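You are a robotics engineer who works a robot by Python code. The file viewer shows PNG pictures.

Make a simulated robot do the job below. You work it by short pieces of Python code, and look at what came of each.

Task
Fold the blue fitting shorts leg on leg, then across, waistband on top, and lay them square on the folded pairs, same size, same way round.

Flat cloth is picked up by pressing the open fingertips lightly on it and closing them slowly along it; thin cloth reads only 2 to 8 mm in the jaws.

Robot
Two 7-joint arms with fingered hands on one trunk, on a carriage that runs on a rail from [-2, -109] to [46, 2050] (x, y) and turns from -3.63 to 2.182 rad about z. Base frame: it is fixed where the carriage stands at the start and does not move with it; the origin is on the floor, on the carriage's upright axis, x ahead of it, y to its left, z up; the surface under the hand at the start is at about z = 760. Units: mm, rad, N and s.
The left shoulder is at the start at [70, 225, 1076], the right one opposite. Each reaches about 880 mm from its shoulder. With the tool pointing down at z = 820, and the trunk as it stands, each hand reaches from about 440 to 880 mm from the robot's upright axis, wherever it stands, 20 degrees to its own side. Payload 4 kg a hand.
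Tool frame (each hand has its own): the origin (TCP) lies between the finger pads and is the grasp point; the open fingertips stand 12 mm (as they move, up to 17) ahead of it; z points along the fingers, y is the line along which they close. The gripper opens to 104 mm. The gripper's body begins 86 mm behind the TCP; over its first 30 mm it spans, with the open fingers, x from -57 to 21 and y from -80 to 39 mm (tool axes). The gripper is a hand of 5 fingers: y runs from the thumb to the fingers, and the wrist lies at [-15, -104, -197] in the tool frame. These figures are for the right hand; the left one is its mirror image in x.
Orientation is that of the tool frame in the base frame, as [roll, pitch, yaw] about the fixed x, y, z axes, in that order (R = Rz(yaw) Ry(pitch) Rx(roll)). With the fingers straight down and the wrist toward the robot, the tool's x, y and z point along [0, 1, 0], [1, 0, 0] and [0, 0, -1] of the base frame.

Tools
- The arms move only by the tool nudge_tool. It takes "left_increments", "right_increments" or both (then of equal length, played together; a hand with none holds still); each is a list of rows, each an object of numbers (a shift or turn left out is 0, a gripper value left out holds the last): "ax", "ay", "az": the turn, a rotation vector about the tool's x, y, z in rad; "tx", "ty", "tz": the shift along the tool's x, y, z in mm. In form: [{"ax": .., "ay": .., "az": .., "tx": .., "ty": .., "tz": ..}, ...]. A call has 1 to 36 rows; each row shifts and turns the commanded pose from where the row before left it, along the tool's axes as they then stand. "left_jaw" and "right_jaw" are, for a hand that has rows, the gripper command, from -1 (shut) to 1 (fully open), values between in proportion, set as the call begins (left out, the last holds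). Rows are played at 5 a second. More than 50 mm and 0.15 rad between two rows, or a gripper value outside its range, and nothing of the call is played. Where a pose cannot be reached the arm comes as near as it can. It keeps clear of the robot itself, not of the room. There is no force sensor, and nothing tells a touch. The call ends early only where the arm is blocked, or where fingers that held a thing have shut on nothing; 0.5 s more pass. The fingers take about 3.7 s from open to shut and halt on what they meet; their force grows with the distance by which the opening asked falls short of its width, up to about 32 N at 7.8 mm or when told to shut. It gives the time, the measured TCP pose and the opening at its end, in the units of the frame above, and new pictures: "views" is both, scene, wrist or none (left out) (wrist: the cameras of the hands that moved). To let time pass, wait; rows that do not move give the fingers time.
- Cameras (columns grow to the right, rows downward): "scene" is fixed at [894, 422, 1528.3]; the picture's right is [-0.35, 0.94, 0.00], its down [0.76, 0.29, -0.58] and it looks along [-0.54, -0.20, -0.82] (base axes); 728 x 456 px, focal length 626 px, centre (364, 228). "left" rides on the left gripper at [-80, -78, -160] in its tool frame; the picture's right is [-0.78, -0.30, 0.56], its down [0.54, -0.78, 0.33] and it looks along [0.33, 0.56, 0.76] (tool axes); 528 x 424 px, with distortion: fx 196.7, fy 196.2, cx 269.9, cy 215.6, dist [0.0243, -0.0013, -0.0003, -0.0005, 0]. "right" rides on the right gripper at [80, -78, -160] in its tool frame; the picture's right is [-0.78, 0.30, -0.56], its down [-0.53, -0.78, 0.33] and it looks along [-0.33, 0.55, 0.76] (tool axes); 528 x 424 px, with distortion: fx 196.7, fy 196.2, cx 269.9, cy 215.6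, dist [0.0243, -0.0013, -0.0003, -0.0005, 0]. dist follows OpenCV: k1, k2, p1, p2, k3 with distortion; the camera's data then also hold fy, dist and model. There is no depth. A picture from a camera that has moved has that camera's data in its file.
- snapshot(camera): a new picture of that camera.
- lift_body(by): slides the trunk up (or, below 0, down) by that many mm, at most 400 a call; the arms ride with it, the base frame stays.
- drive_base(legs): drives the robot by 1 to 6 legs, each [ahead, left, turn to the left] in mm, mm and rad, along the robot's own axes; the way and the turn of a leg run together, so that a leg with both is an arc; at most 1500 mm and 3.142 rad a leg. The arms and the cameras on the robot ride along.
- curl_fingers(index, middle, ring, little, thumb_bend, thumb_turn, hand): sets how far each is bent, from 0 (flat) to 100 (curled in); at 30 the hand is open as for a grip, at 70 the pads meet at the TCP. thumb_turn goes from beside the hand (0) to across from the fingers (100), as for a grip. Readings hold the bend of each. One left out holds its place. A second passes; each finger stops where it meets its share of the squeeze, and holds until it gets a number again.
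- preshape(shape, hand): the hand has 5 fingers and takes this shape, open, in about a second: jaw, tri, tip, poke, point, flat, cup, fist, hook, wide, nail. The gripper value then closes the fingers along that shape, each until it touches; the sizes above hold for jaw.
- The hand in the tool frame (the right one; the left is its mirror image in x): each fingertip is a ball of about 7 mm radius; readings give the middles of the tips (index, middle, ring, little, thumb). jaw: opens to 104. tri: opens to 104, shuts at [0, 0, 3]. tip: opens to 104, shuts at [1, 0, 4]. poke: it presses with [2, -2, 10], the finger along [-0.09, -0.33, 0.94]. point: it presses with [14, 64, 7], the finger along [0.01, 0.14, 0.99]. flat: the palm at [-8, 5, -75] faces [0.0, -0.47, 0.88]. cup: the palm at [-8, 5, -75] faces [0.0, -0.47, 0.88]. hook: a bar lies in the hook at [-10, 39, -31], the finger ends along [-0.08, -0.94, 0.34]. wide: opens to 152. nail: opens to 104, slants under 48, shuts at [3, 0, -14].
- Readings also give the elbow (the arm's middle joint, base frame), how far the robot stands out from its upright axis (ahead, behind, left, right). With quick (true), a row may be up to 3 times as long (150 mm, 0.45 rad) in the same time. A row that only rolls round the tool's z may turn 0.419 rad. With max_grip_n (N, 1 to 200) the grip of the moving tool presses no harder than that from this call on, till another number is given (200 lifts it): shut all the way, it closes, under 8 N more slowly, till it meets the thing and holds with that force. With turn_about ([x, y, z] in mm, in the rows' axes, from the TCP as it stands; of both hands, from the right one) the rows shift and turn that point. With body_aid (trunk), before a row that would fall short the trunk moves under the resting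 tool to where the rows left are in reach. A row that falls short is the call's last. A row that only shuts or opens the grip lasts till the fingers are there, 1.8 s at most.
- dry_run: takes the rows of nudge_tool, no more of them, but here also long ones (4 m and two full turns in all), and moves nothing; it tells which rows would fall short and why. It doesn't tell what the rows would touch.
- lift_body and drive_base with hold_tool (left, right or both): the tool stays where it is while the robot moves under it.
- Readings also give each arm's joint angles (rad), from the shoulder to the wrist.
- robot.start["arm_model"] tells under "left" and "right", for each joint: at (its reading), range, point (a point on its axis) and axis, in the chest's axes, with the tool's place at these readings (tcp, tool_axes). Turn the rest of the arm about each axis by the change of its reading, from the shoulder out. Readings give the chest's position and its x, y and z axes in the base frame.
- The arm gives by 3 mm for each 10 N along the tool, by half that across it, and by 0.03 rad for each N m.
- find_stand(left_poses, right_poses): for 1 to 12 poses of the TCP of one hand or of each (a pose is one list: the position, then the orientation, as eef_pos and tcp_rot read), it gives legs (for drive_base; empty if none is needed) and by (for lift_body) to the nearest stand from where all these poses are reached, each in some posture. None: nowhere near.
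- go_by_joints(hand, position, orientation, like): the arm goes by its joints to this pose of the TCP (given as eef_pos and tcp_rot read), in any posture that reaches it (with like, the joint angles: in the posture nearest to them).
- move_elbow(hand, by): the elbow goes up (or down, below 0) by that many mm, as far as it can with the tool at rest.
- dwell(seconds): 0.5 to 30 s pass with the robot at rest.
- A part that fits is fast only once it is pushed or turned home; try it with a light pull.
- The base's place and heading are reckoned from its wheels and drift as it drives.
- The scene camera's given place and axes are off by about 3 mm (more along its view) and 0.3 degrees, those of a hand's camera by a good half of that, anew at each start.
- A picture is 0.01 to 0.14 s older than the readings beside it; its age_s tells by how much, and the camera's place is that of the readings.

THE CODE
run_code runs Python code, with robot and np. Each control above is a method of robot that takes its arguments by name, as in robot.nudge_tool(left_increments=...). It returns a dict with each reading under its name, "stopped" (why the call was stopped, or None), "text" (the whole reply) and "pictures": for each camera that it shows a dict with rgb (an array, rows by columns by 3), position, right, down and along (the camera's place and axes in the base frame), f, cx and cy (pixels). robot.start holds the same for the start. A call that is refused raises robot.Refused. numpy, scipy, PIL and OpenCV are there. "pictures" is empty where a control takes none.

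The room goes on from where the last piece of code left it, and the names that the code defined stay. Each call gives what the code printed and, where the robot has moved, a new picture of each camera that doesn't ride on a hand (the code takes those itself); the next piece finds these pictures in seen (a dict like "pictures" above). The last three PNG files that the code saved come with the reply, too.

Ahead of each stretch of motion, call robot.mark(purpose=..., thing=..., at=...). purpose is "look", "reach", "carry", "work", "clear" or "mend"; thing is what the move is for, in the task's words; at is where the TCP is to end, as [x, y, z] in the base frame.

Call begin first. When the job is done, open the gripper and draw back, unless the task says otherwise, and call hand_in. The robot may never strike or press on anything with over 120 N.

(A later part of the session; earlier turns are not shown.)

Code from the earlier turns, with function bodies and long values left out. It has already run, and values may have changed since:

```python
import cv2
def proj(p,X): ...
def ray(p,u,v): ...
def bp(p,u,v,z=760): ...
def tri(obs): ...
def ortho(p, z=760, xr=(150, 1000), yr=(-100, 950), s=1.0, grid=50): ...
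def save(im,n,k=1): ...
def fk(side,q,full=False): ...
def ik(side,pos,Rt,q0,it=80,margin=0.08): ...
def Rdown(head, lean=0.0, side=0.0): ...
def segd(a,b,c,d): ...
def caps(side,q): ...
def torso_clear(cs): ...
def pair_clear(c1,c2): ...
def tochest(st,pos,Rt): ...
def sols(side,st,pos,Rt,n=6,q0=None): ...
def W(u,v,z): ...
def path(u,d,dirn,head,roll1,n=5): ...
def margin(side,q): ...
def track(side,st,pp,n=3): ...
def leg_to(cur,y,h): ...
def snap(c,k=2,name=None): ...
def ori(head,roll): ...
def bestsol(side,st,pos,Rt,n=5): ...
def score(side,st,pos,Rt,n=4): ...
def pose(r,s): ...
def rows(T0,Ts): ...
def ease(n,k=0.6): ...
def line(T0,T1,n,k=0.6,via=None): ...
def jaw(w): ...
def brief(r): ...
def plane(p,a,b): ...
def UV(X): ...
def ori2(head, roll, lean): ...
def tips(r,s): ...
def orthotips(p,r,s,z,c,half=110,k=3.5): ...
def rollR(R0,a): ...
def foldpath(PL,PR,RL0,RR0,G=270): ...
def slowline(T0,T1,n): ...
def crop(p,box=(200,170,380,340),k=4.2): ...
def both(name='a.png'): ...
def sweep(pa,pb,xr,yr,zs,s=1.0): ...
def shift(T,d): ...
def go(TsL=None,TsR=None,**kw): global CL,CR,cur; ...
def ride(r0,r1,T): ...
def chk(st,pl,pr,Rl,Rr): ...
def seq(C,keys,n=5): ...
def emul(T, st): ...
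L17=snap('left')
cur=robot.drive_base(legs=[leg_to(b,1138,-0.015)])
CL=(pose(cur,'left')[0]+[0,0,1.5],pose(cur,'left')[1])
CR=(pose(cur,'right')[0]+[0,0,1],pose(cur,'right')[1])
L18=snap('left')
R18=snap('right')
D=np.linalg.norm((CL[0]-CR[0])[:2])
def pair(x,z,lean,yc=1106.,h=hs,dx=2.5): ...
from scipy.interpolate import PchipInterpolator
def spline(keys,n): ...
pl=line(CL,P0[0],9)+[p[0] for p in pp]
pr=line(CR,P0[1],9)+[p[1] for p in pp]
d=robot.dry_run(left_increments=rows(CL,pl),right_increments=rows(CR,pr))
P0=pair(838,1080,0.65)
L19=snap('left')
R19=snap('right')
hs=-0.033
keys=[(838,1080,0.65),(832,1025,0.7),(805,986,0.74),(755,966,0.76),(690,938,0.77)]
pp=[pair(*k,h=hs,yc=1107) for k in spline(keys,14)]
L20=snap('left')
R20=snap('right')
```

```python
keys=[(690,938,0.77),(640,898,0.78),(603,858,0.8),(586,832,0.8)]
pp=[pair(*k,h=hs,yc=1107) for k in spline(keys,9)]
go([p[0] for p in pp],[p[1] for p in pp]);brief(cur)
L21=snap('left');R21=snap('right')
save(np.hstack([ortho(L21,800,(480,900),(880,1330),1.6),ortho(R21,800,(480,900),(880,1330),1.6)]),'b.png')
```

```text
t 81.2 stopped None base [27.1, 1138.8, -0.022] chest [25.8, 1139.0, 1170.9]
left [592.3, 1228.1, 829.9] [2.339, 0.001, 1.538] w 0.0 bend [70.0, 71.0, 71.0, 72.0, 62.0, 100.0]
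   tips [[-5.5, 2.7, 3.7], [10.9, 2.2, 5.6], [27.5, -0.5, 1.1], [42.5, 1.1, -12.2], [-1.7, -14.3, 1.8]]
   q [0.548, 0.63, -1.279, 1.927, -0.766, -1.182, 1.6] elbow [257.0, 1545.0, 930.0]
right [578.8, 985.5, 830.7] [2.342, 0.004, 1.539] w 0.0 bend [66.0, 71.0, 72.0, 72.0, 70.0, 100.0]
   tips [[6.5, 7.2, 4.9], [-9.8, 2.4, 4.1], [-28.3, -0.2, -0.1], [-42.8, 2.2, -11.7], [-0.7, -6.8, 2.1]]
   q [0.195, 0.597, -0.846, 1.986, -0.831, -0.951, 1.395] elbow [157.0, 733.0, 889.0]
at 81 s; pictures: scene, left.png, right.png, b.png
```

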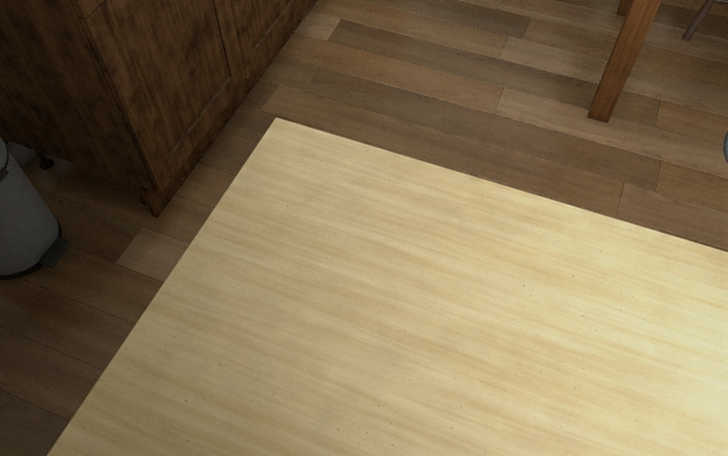

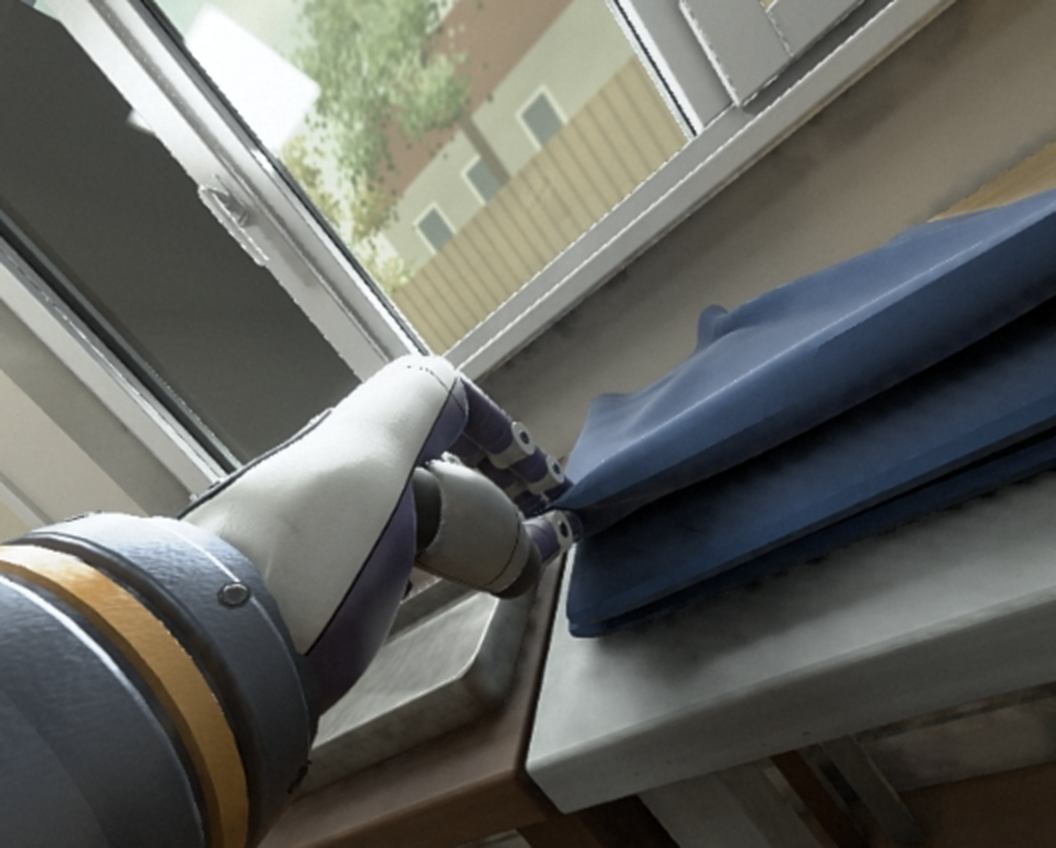

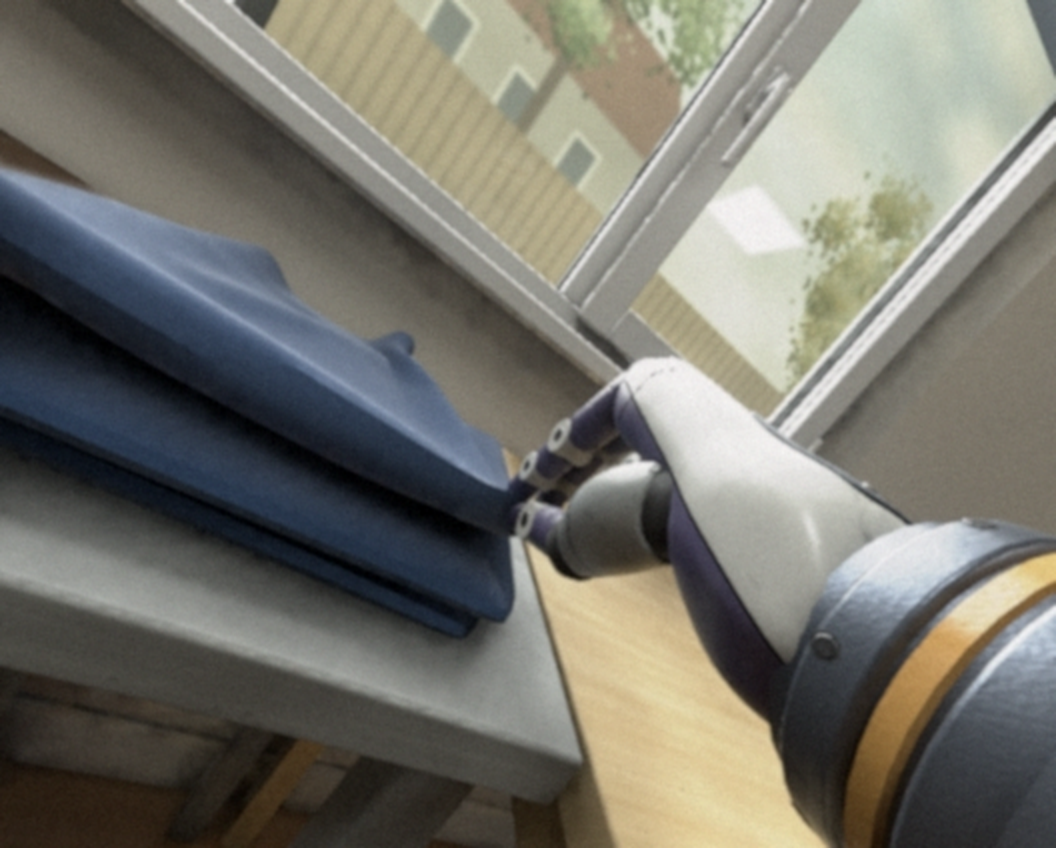

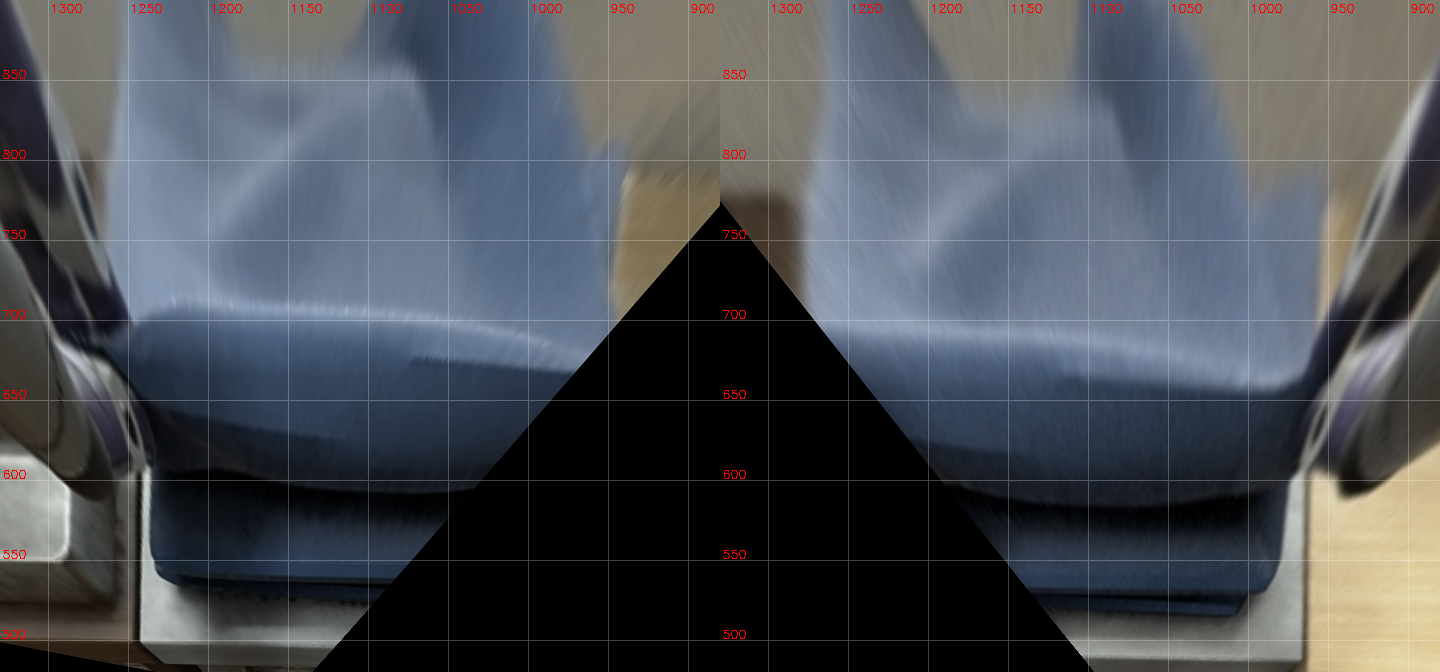

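```python
pts={'waist seam':[(L21,597,397),(R21,262,248)],'bump':[(L21,712,305),(R21,400,332)],'hem':[(L21,893,238),(R21,468,426)],
'stack fold outer':[(R21,503,620),(R18,314,708)],'stack fold seam':[(L21,574,630),(L18,752,708)],'grey corner':[(L21,528,770),(L18,745,772)]}
for k,o in pts.items():
    X,e=tri([(p,u/2,v/2) for p,u,v in o]);print(k,X.round(0),e)
print('fold line feature',[bp(L21,862/2,312/2,z).round() for z in (825,830,835)])
save(np.hstack([crop(L21,(250,90,528,330),2.7),crop(R21,(0,70,278,310),2.7)]),'a.png')
```

```text
waist seam [ 832. 1213.  823.] [array([0.5, 0.7]), array([ 0.6, -0.9])]
bump [ 782. 1086.  839.] [array([1. , 1.3]), array([ 0.8, -1.3])]
hem [ 700. 1007.  820.] [array([1.9, 2. ]), array([ 1. , -1.8])]
stack fold outer [556. 971. 782.] [array([0.5, 0.4]), array([-0.2, -0.3])]
stack fold seam [ 570. 1247.  781.] [array([-0.2,  0.1]), array([ 0.1, -0.1])]
grey corner [ 535. 1283.  759.] [array([ 0.2, -0.2]), array([-0.1,  0.1])]
fold line feature [array([ 610., 1075.,  825.]), array([ 594., 1081.,  830.]), array([ 579., 1088.,  835.])]
at 81 s; pictures: a.png
```

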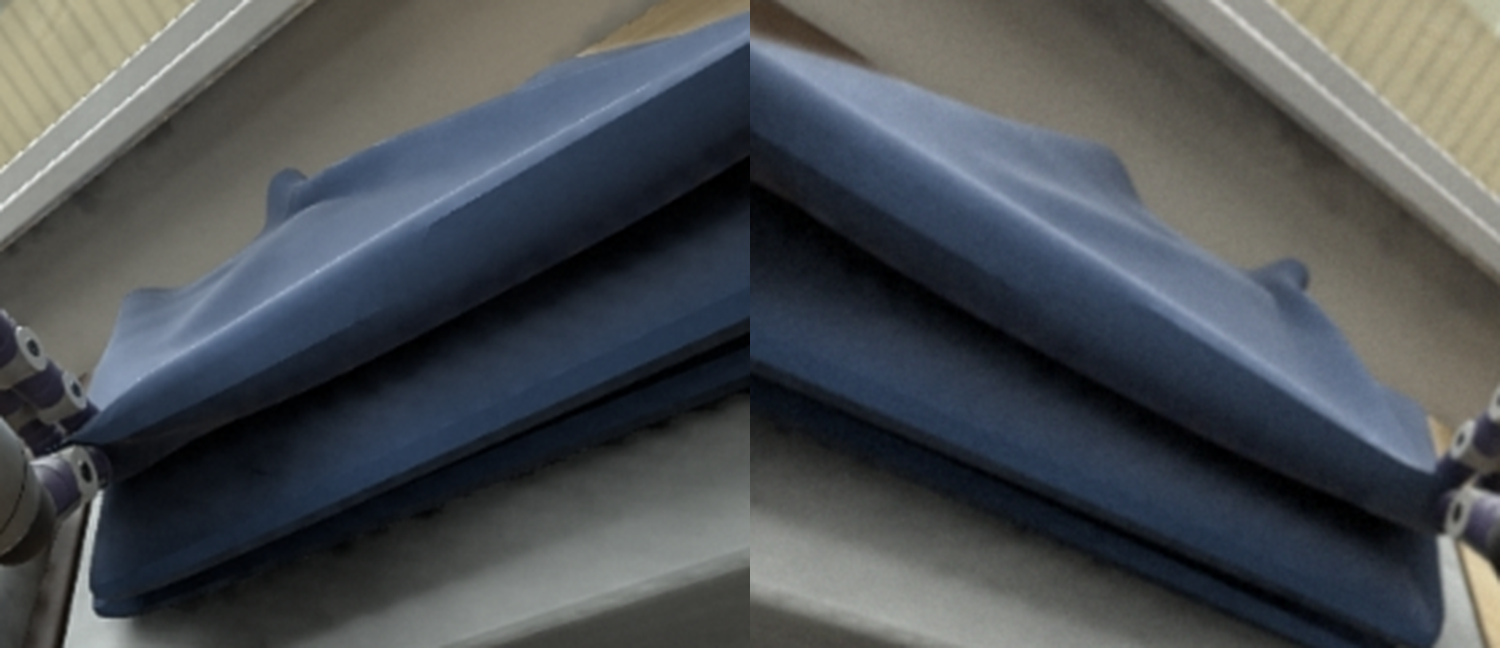

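```python
keys=[(586,832,0.8),(575,816,0.8),(570,808,0.8)]
pp=[pair(*k,h=hs,yc=1107) for k in spline(keys,4)]
go([p[0] for p in pp],[p[1] for p in pp]);brief(cur)
robot.mark(purpose='clear',thing='folded blue shorts on the stack',at=[500,985,900])
ks=[(570,808,0.8),(570,809,0.8),(569,810,0.8),(568,811,0.8),(567,812,0.8)]+list(spline([(567,812,0.8),(535,828,0.75),(505,880,0.5),(500,960,0.2)],12))
pp=[pair(*k,h=hs,yc=1107) for k in ks]
d=robot.dry_run(left_increments=rows(CL,[p[0] for p in pp]),right_increments=rows(CR,[p[1] for p in pp]));print(d['text'][:200])
if d['text'].startswith('every'):
    go([p[0] for p in pp],[p[1] for p in pp],left_jaw=jaw(34),right_jaw=jaw(34));brief(cur)
L22=snap('left');R22=snap('right')
save(np.hstack([ortho(L22,802,(480,900),(880,1330),1.6),ortho(R22,802,(480,900),(880,1330),1.6)]),'b.png')
```

```text
t 82.5 stopped None base [27.0, 1138.8, -0.022] chest [25.0, 1138.9, 1172.3]
left [577.3, 1228.4, 811.8] [2.327, 0.002, 1.537] w 0.0 bend [69.0, 71.0, 71.0, 72.0, 62.0, 100.0]
   tips [[-5.3, 4.1, 4.5], [10.9, 2.2, 5.6], [27.5, -0.5, 1.1], [42.5, 1.1, -12.2], [-1.7, -14.3, 1.8]]
   q [0.513, 0.632, -1.314, 1.904, -0.843, -1.192, 1.66] elbow [248.0, 1545.0, 926.0]
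right [563.6, 985.9, 809.4] [2.337, 0.001, 1.54] w 0.0 bend [66.0, 71.0, 72.0, 72.0, 70.0, 100.0]
   tips [[6.3, 7.8, 4.5], [-9.8, 2.4, 4.1], [-28.3, -0.2, -0.1], [-42.8, 2.2, -11.7], [-0.7, -6.8, 2.1]]
   q [0.136, 0.592, -0.853, 1.957, -0.93, -0.929, 1.47] elbow [141.0, 735.0, 886.0]
every row is in reach
left fingertips at the last pose, as now bent (base frame): [[510.0, 1225.0, 956.0], [509.0, 1242.0, 954.0], [507.0, 1259.0, 958.0], [506.0, 1274.0, 971.0], [492.0, 1230.0, 954.0
t 87.0 stopped None base [27.0, 1138.8, -0.022] chest [25.7, 1138.8, 1170.8]
left [505.3, 1231.1, 959.1] [2.944, -0.002, 1.536] w 34.6 bend [57.0, 57.0, 57.0, 57.0, 56.0, 100.0]
   tips [[-6.0, 24.1, 4.6], [12.0, 23.5, 4.5], [27.3, 25.2, -0.2], [41.6, 27.2, -11.9], [-0.6, -24.9, 3.1]]
   q [0.831, 0.581, -0.951, 2.356, 0.332, -1.834, 1.117] elbow [327.0, 1532.0, 982.0]
right [492.6, 988.2, 959.3] [2.937, 0.0, 1.539] w 32.6 bend [57.0, 57.0, 57.0, 57.0, 58.0, 100.0]
   tips [[5.6, 23.8, 4.1], [-11.3, 25.3, 4.2], [-27.1, 23.9, 0.4], [-42.0, 25.3, -12.3], [0.6, -24.9, 2.5]]
   q [0.546, 0.513, -0.621, 2.426, 0.211, -1.869, 0.831] elbow [259.0, 753.0, 921.0]
at 87 s; pictures: scene, left.png, right.png, b.png
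```

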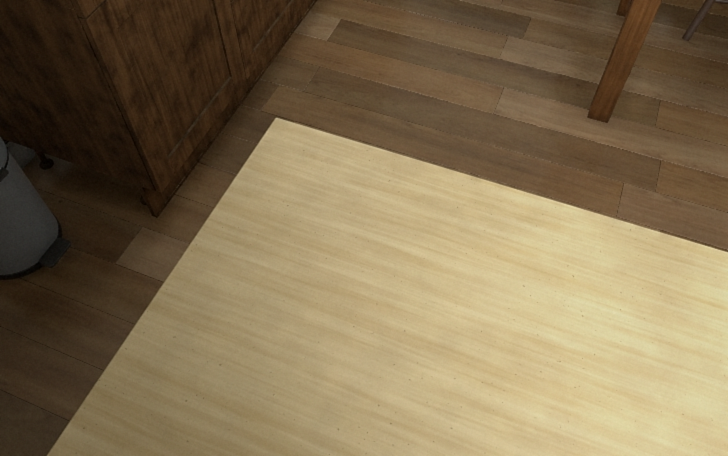

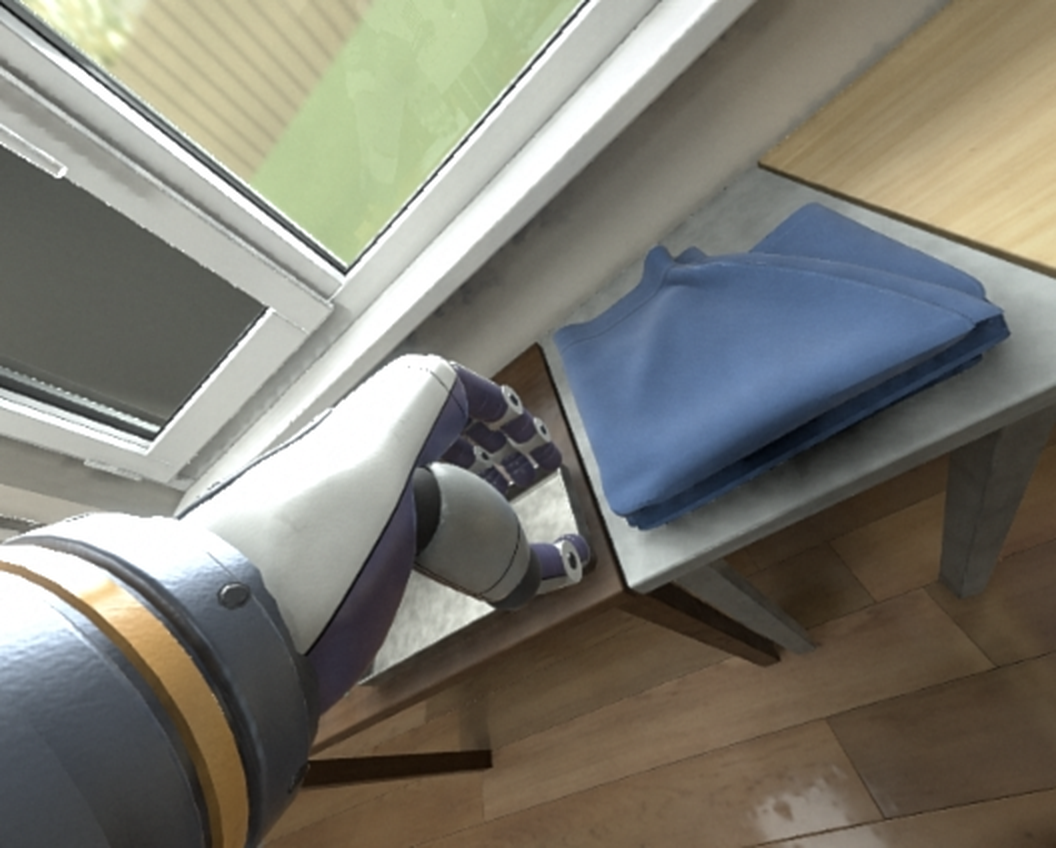

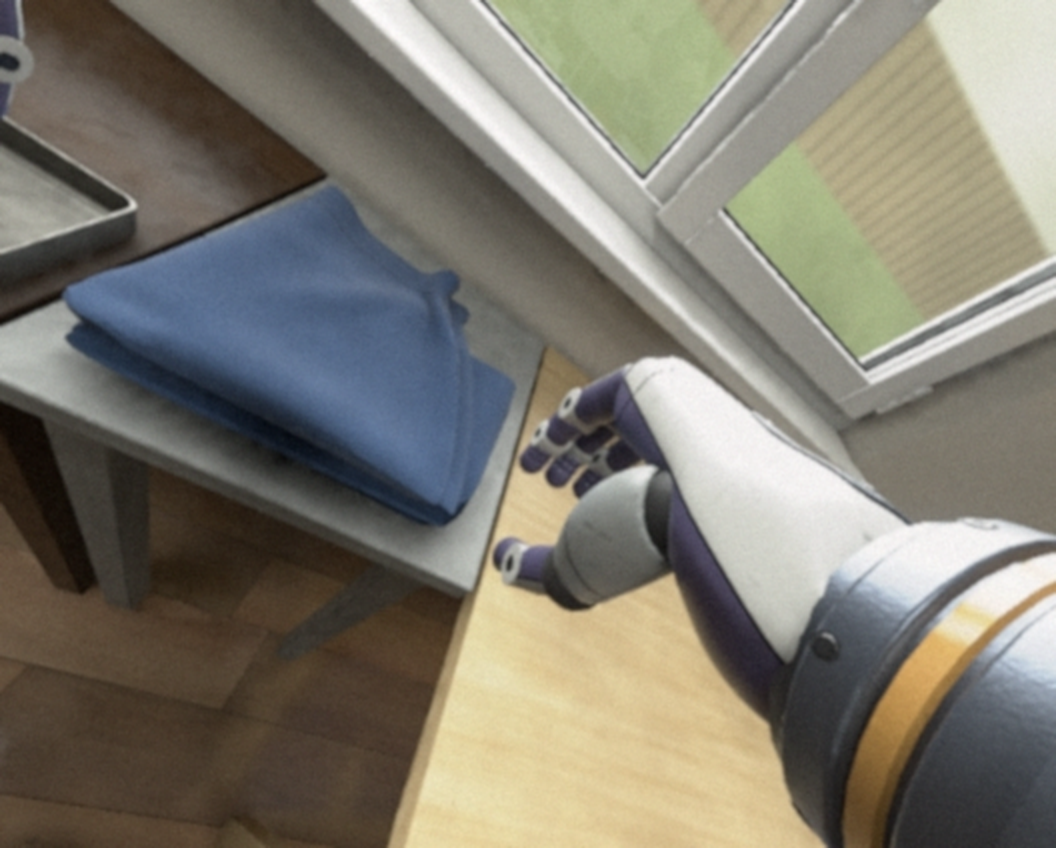

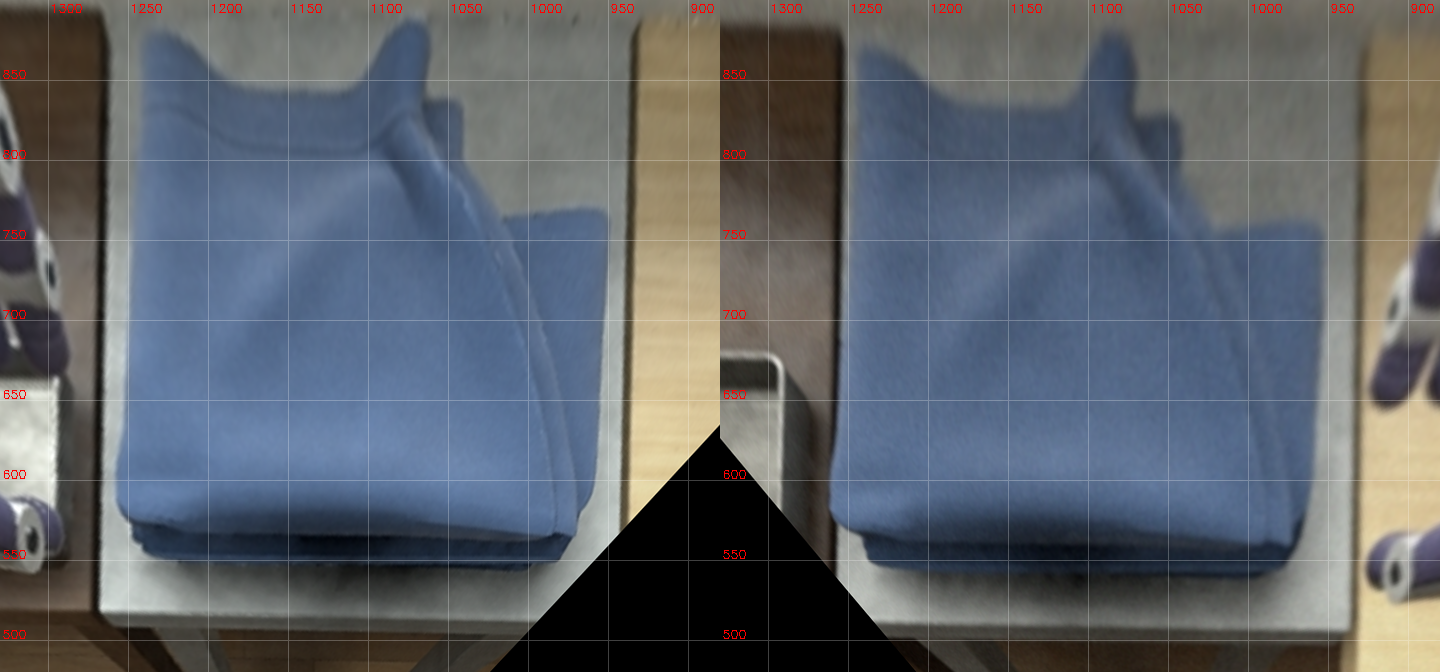

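```python
save(np.hstack([crop(L22,(265,95,435,205),4.5),crop(R22,(130,80,300,190),4.5)]),'a.png')
pts={'waist seam':[(L22,556,331),(R22,331,186)],'bump':[(L22,659,246),(R22,451,270)],'low waist corner':[(L22,694,246),(R22,469,315)],'hem corner':[(L22,814,202),(R22,515,382)],
'fold outer':[(L22,1003,311),(R22,457,514)],'fold seam':[(L22,621,516),(R22,64,294)],'stack seam':[(L22,632,524),(R22,66,339)],'kink':[(L22,670,266),(R22,436,292)]}
for k,o in pts.items():
    X,e=tri([(p,u/2,v/2) for p,u,v in o]);print(k,X.round(0),e)
# rough height map by plane sweep
zs=np.arange(785,850,2);cost=[]
for z in zs:
    g=[]
    for p in (L22,R22):
        a=ortho(p,z,(540,860),(930,1270),1.0,0).astype(np.float32).mean(-1);a=np.log(a+5);a=cv2.GaussianBlur(a,(0,0),2.0)-cv2.GaussianBlur(a,(0,0),8);g.append(a)
    B_=lambda x:cv2.GaussianBlur(x,(0,0),9)
    cost.append(B_(g[0]*g[1])/np.sqrt(B_(g[0]**2)*B_(g[1]**2)+1e-12))
cost=np.array(cost);H=zs[cost.argmax(0)];Cn=cost.max(0)
print('   ',list(range(1250,940,-25)))
for x in range(830,560,-25): print(x,[int(H[860-x,1270-y]) if Cn[860-x,1270-y]>0.7 else '   ' for y in range(1250,940,-25)])
```

```text
waist seam [ 810. 1222.  841.] [array([0.9, 1.2]), array([ 0.9, -1.6])]
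bump [ 772. 1085.  868.] [array([0.2, 0.4]), array([ 0.2, -0.3])]
low waist corner [ 832. 1041.  798.] [array([0.7, 1.1]), array([ 0.7, -1. ])]
hem corner [743. 961. 817.] [array([0.2, 0.3]), array([ 0.2, -0.2])]
fold outer [569. 966. 792.] [array([0.8, 0.9]), array([ 0.4, -0.6])]
fold seam [ 561. 1243.  826.] [array([-0. , -0.1]), array([-0.1,  0.1])]
stack seam [ 568. 1250.  780.] [array([2., 3.]), array([ 3.5, -3.7])]
kink [ 763. 1086.  844.] [array([0.9, 1.4]), array([ 0.9, -1.3])]
    [1250, 1225, 1200, 1175, 1150, 1125, 1100, 1075, 1050, 1025, 1000, 975, 950]
830 ['   ', '   ', '   ', '   ', '   ', '   ', '   ', '   ', '   ', '   ', '   ', '   ', 799]
805 ['   ', '   ', '   ', '   ', '   ', 785, '   ', '   ', '   ', 803, '   ', '   ', 799]
780 [785, '   ', '   ', '   ', 785, 793, '   ', '   ', '   ', '   ', '   ', '   ', '   ']
755 ['   ', '   ', '   ', 785, 791, 795, '   ', 841, '   ', '   ', '   ', '   ', '   ']
730 ['   ', '   ', '   ', 797, 799, 805, '   ', 829, '   ', '   ', '   ', '   ', '   ']
705 ['   ', '   ', 789, 811, 799, 813, '   ', 839, '   ', '   ', 819, 805, 797]
680 ['   ', '   ', '   ', 807, '   ', '   ', '   ', '   ', '   ', '   ', 823, 807, 797]
655 ['   ', '   ', '   ', '   ', '   ', '   ', '   ', '   ', '   ', '   ', '   ', 807, '   ']
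630 ['   ', '   ', '   ', 795, 785, 785, 785, '   ', '   ', '   ', '   ', 809, '   ']
605 ['   ', 787, 785, 791, 791, 799, 797, 799, 795, 787, 821, 809, '   ']
580 ['   ', '   ', 819, 833, 835, 841, 835, 835, 831, 825, '   ', '   ', '   ']
at 87 s; pictures: a.png
```

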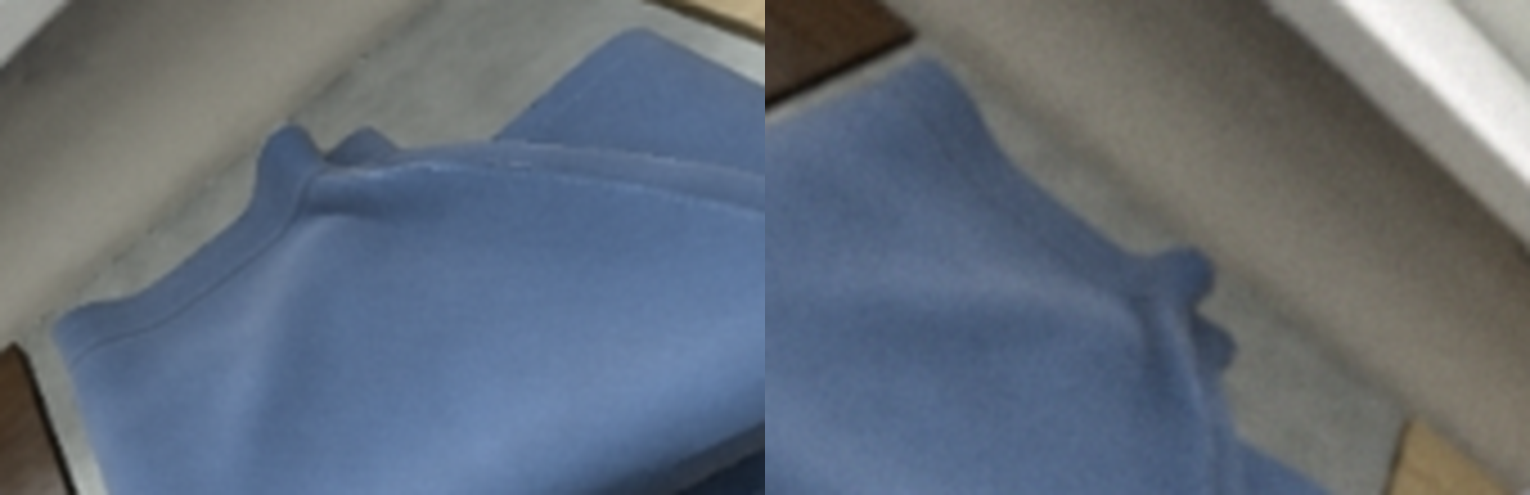

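```python
pts={'bump':[(L22,659,246),(R22,451,270),(L21,712,305),(R21,400,332)],'bumpL':[(L22,659,246),(L21,712,305)],'bumpR':[(R22,451,270),(R21,400,332)],
'seam':[(L22,560,328),(R22,331,186),(L21,600,395),(R21,262,248)],'seamL':[(L22,560,328),(L21,600,395)],'hem':[(L22,814,202),(R22,515,382),(R21,493,435)]}
for k,o in pts.items():
    X,e=tri([(p,u/2,v/2) for p,u,v in o]);print(k,X.round(0),e)
# overlay of the stack's earlier outline on the present pictures
out=np.array([[567,1246,783],[830,1244,786],[822,1053,786],[775,1050,786],[748,1033,784],[753,959,782],[735,957,782],[733,938,782],[590,954,782],[556,971,782]],float)
ims=[]
for p in (L22,R22):
    im=cv2.resize(p['rgb'],None,fx=3,fy=3,interpolation=cv2.INTER_CUBIC)
    for dz,c in ((0,(255,255,0)),(24,(255,0,0))):
        cv2.polylines(im,[((proj(p,out+[0,0,dz])+0.5)*3).astype(np.int32)],True,c,1)
    ims.append(im)
save(np.hstack([ims[0][250:850,800:1560],ims[1][230:830,60:820]]),'a.png')
```

```text
bump [ 819. 1082.  836.] [array([-1.8,  3. ]), array([1.3, 2. ]), array([-1.5,  1.5]), array([ 3.8, -0.7])]
bumpL [ 825. 1076.  836.] [array([-0.5,  0.4]), array([ 0.7, -0.5])]
bumpR [ 835. 1087.  829.] [array([-0.1, -0. ]), array([0.1, 0.1])]
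seam [ 833. 1218.  825.] [array([1.4, 1.1]), array([6.1, 3.3]), array([-3.2,  2.4]), array([-1.7, -3.6])]
seamL [ 844. 1216.  823.] [array([ 1.4, -1.2]), array([-1.8,  1.2])]
hem [748. 963. 813.] [array([-2.9,  2.8]), array([-1.4, -1.1]), array([4.9, 1.9])]
at 87 s; pictures: a.png
```

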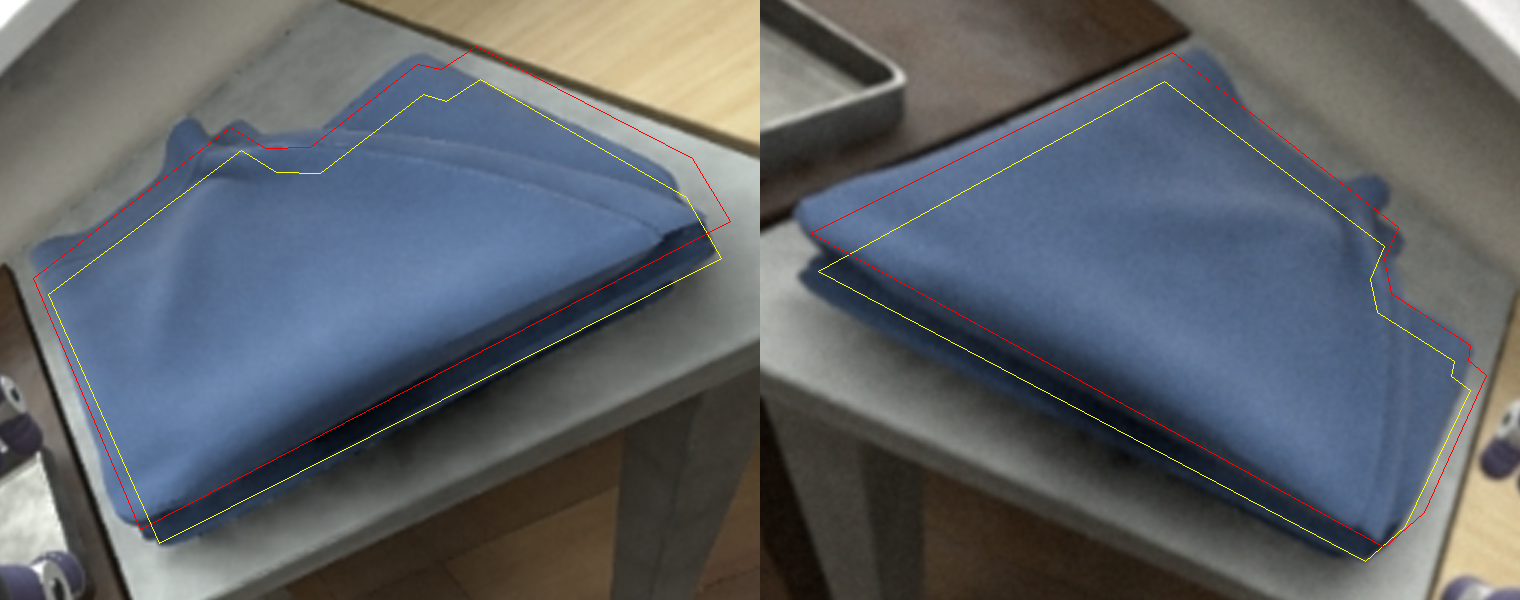

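```python
robot.mark(purpose='mend',thing='upturned waistband corner of the blue shorts',at=[790,1066,812])
B=(np.array([785,1088,868.]),Rdown(hs))
pr=line(CR,B,12,k=0.8,via=np.array([720,1010,940.]))
d=robot.dry_run(right_increments=rows(CR,pr));print(d['text'][:200])
if d['text'].startswith('every'):
    go(None,pr);brief(cur)
L23=snap('left');R23=snap('right')
save(np.hstack([orthotips(L23,cur,'right',825,(790,1090)),orthotips(R23,cur,'right',825,(790,1090))]),'b.png')
```

```text
every row is in reach
right fingertips at the last pose, as now bent (base frame): [[808.0, 1094.0, 863.0], [809.0, 1076.0, 863.0], [807.0, 1061.0, 867.0], [809.0, 1045.0, 879.0], [759.0, 1089.0, 864.
t 89.8 stopped None base [27.0, 1138.8, -0.022] chest [25.7, 1139.1, 1171.3]
left [505.5, 1231.4, 958.7] [2.943, -0.002, 1.538] w 34.6 bend [57.0, 57.0, 57.0, 57.0, 56.0, 100.0]
   tips [[-6.0, 24.1, 4.6], [12.0, 23.5, 4.5], [27.3, 25.2, -0.2], [41.6, 27.2, -11.9], [-0.6, -24.9, 3.1]]
   q [0.829, 0.583, -0.953, 2.356, 0.328, -1.833, 1.117] elbow [327.0, 1532.0, 982.0]
right [784.8, 1088.2, 866.9] [-3.14, 0.0, 1.538] w 31.7 bend [57.0, 57.0, 57.0, 57.0, 58.0, 100.0]
   tips [[5.6, 23.8, 4.1], [-10.5, 24.6, 4.5], [-27.1, 23.9, 0.4], [-42.0, 25.3, -12.3], [0.6, -24.9, 2.5]]
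   q [1.073, -0.033, -0.698, 0.829, 0.258, -1.201, 0.576] elbow [397.0, 931.0, 1023.0]
at 90 s; pictures: scene, left.png, right.png, b.png
```

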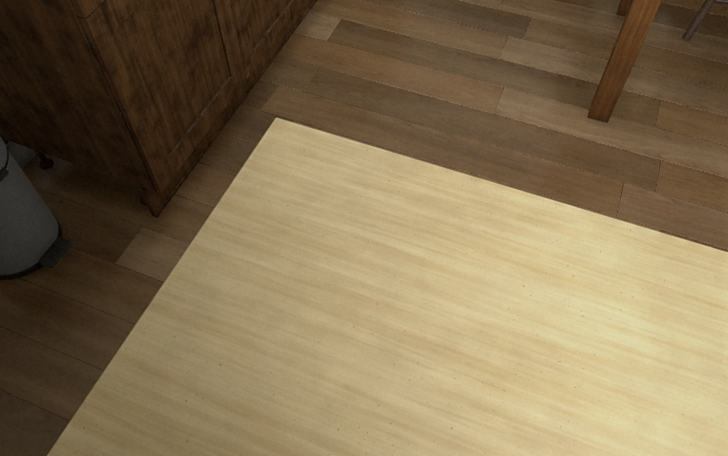

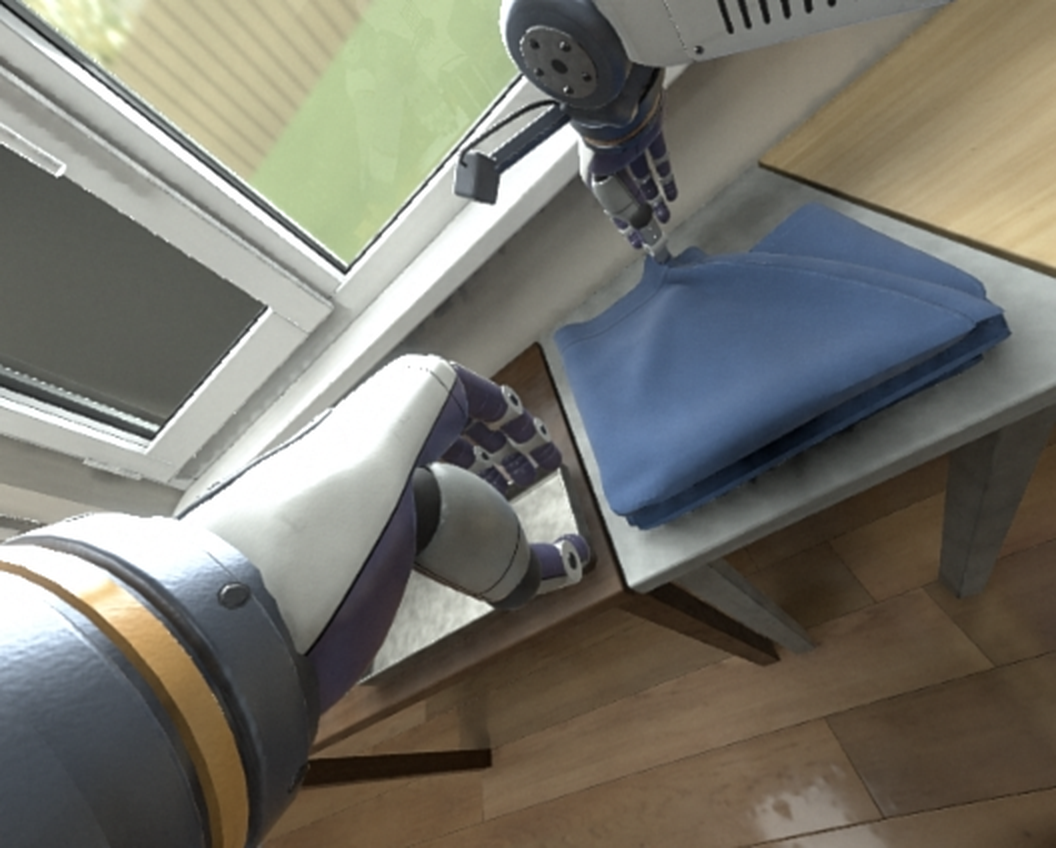

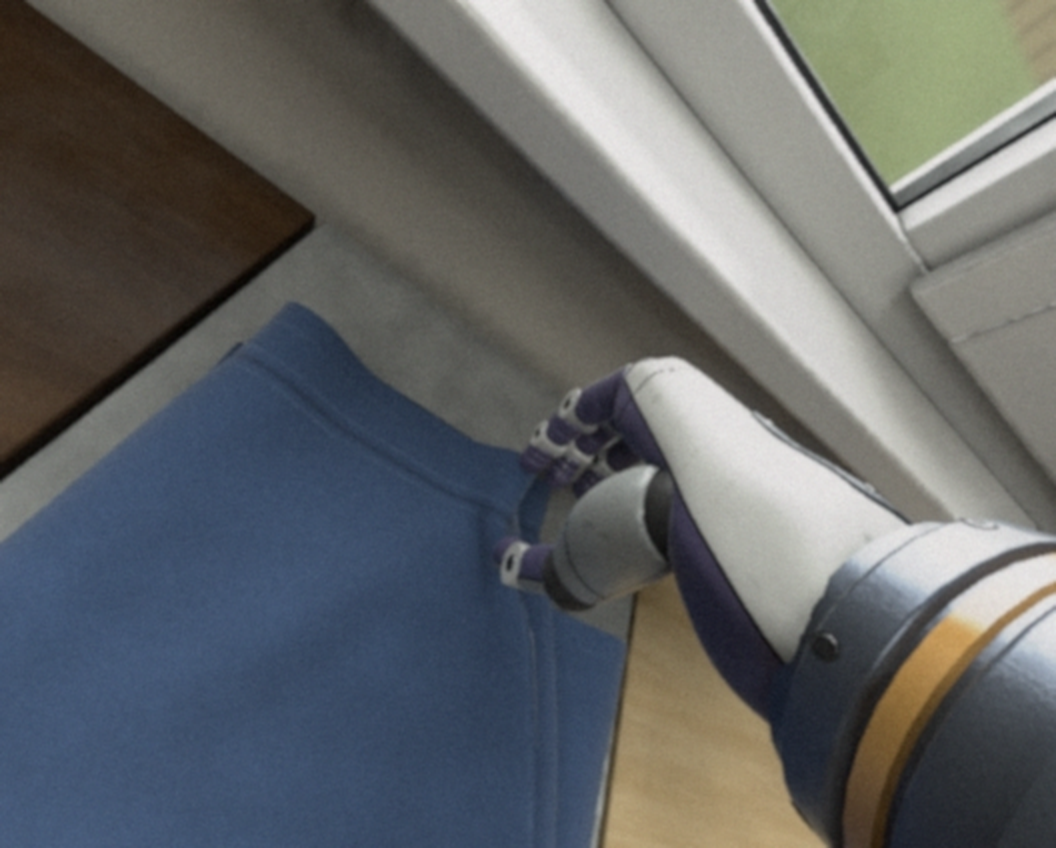

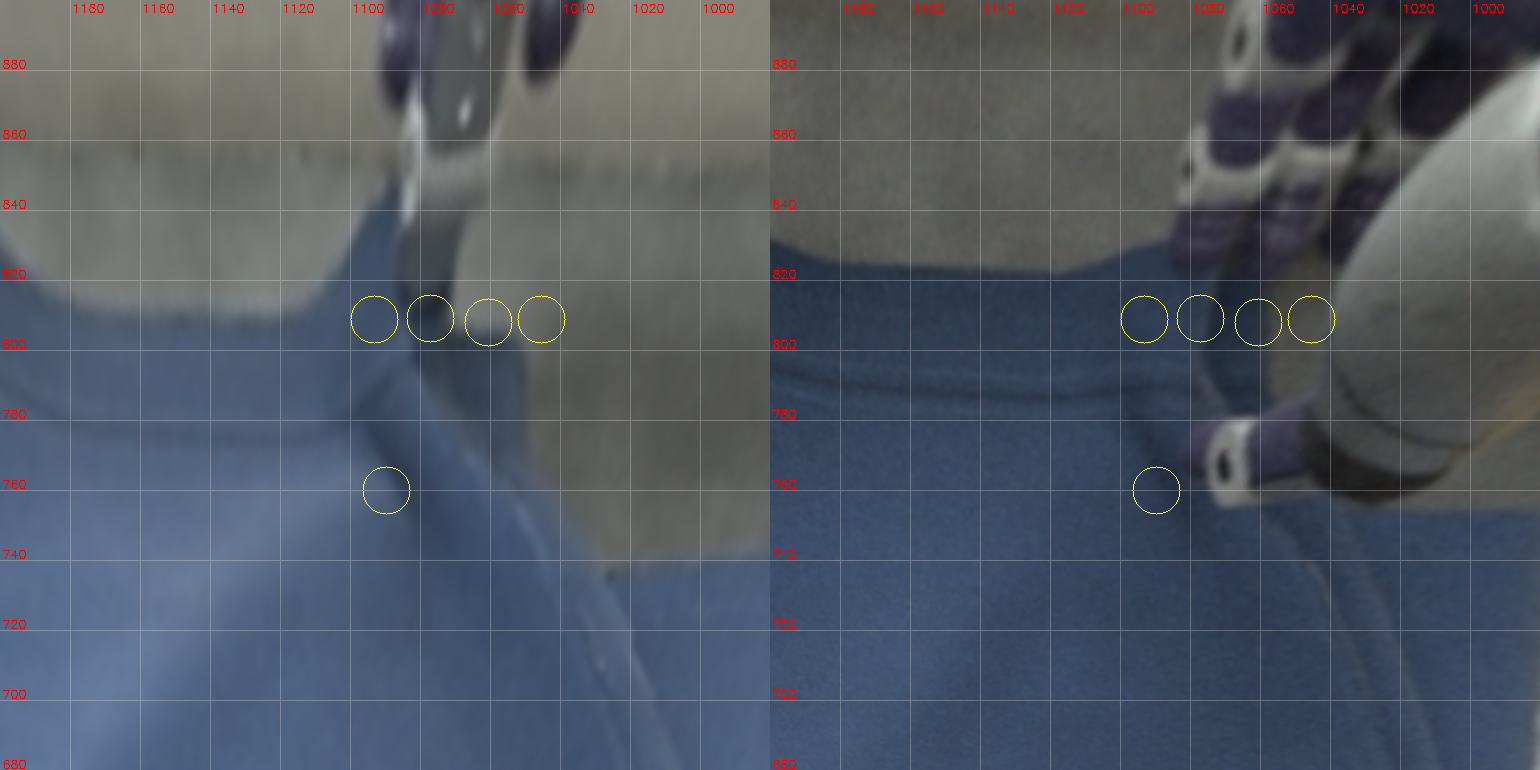

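```python
K=np.array([[785,1088,868],[788,1116,850],[790,1122,831],[790,1103,823],[790,1080,816]],float)
s=np.r_[0,np.cumsum(np.linalg.norm(np.diff(K,axis=0),axis=1))];s/=s[-1]
pr=[(p,Rdown(hs)) for p in PchipInterpolator(s,K)(np.clip(ease(11,0.5),0,1))]
go(None,pr);brief(cur)
L24=snap('left',0);R24=snap('right')
save(np.hstack([crop(L23,(265,85,435,205),4.5),crop(L24,(265,85,435,205),4.5)]),'a.png')
```

```text
t 92.4 stopped None base [27.0, 1138.9, -0.022] chest [25.6, 1139.0, 1171.5]
left [505.4, 1231.5, 958.7] [2.943, -0.002, 1.538] w 34.6 bend [57.0, 57.0, 57.0, 57.0, 56.0, 100.0]
   tips [[-6.0, 24.1, 4.6], [12.0, 23.5, 4.5], [27.3, 25.2, -0.2], [41.6, 27.2, -11.9], [-0.6, -24.9, 3.1]]
   q [0.829, 0.583, -0.953, 2.356, 0.326, -1.831, 1.117] elbow [327.0, 1532.0, 982.0]
right [789.4, 1080.0, 815.2] [3.142, -0.002, 1.539] w 31.7 bend [57.0, 57.0, 57.0, 57.0, 58.0, 100.0]
   tips [[5.6, 23.8, 4.1], [-10.5, 24.6, 4.5], [-27.1, 23.9, 0.4], [-42.0, 25.3, -12.3], [0.6, -24.9, 2.5]]
   q [1.121, 0.021, -1.002, 0.703, 0.476, -1.018, 0.689] elbow [402.0, 917.0, 1033.0]
at 92 s; pictures: scene, right.png, a.png
```

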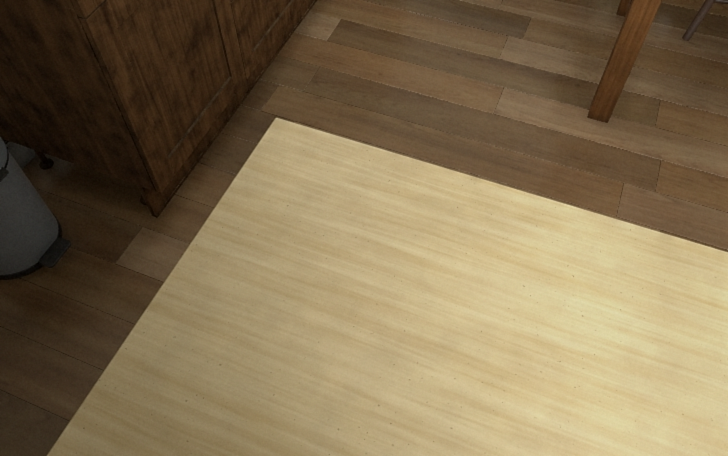

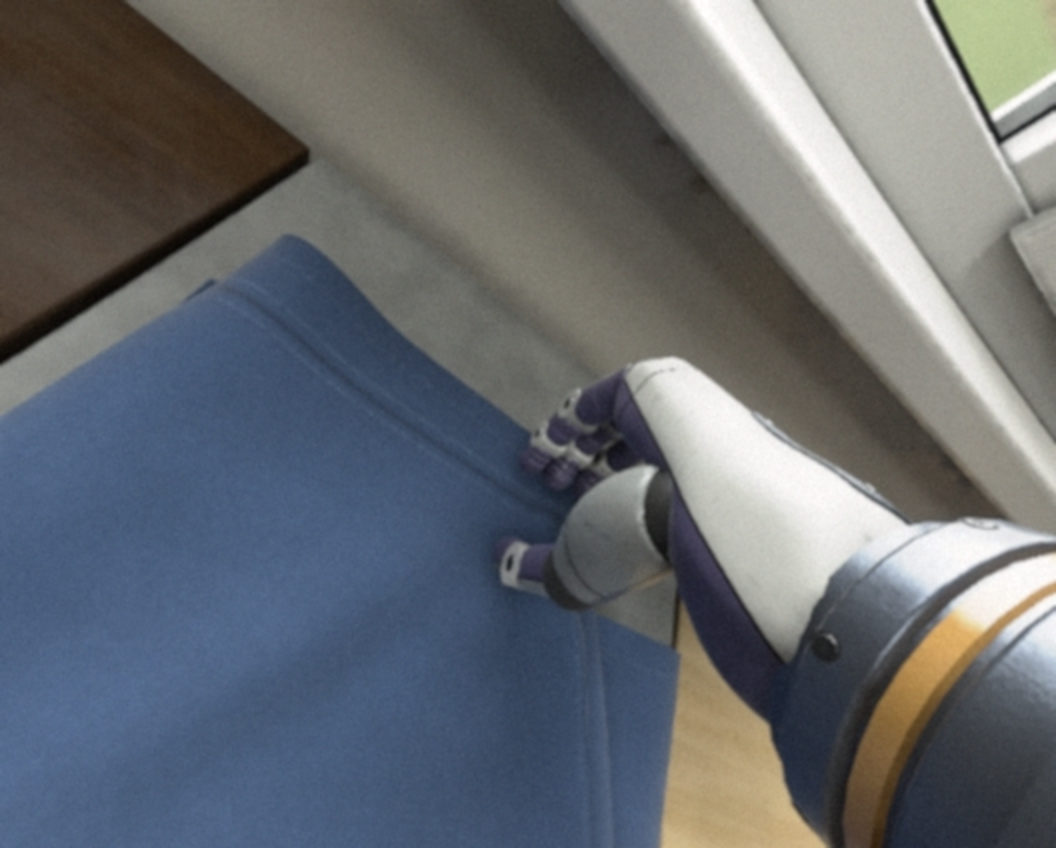

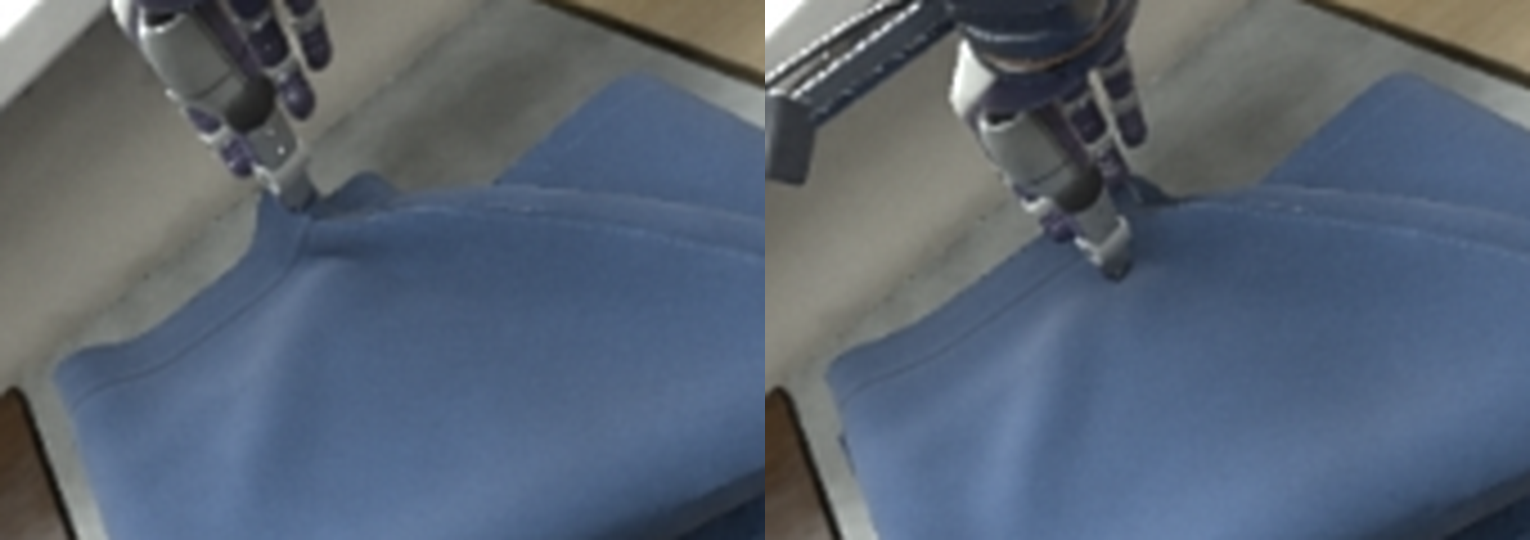

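```python
robot.mark(purpose='clear',thing='folded blue shorts on the stack',at=[495,985,985])
K=np.array([CR[0],[790,1074,822],[785,1066,865],[700,1020,945],[495,985,985]],float)
s=np.r_[0,np.cumsum(np.linalg.norm(np.diff(K,axis=0),axis=1)**0.7)];s/=s[-1]
n=18;f=np.clip(ease(n,0.5),0,1)
pr=[(p,Rdown(hs,0.2*g**2)) for p,g in zip(PchipInterpolator(s,K)(f),f)]
pl=line(CL,shift(CL,[0,0,25]),n)
d=robot.dry_run(left_increments=rows(CL,pl),right_increments=rows(CR,pr));print(d['text'][:100])
go(pl[:3],pr[:3]);go(pl[3:],pr[3:],left_jaw=1,right_jaw=1);brief(cur)
L25=snap('left');R25=snap('right')
save(np.hstack([ortho(L25,808,(480,900),(880,1330),1.6),ortho(R25,808,(480,900),(880,1330),1.6)]),'b.png')
```

```text
every row is in reach
left fingertips at the last pose, as now bent (base frame): [[530.0, 1225.0, 9
t 97.4 stopped None base [27.0, 1138.8, -0.022] chest [25.5, 1138.9, 1172.2]
left [505.7, 1231.1, 984.2] [2.943, -0.002, 1.538] w 101.8 bend [31.0, 30.0, 30.0, 30.0, 30.0, 97.0]
   tips [[-6.3, 59.0, 2.9], [11.0, 59.3, 3.7], [28.5, 59.0, -1.0], [43.1, 56.5, -19.1], [0.1, -59.5, 2.3]]
   q [0.878, 0.557, -0.911, 2.363, 0.384, -1.892, 1.101] elbow [339.0, 1524.0, 992.0]
right [494.0, 985.6, 983.9] [2.941, -0.003, 1.535] w 96.3 bend [31.0, 30.0, 30.0, 30.0, 34.0, 97.0]
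   tips [[6.5, 58.4, 2.7], [-11.1, 58.9, 4.2], [-27.7, 59.1, 0.1], [-43.5, 56.8, -19.3], [0.0, -59.1, 1.6]]
   q [0.869, 0.726, -0.883, 2.428, 0.466, -1.822, 1.148] elbow [298.0, 694.0, 1011.0]
at 99 s; pictures: scene, left.png, right.png, b.png
```

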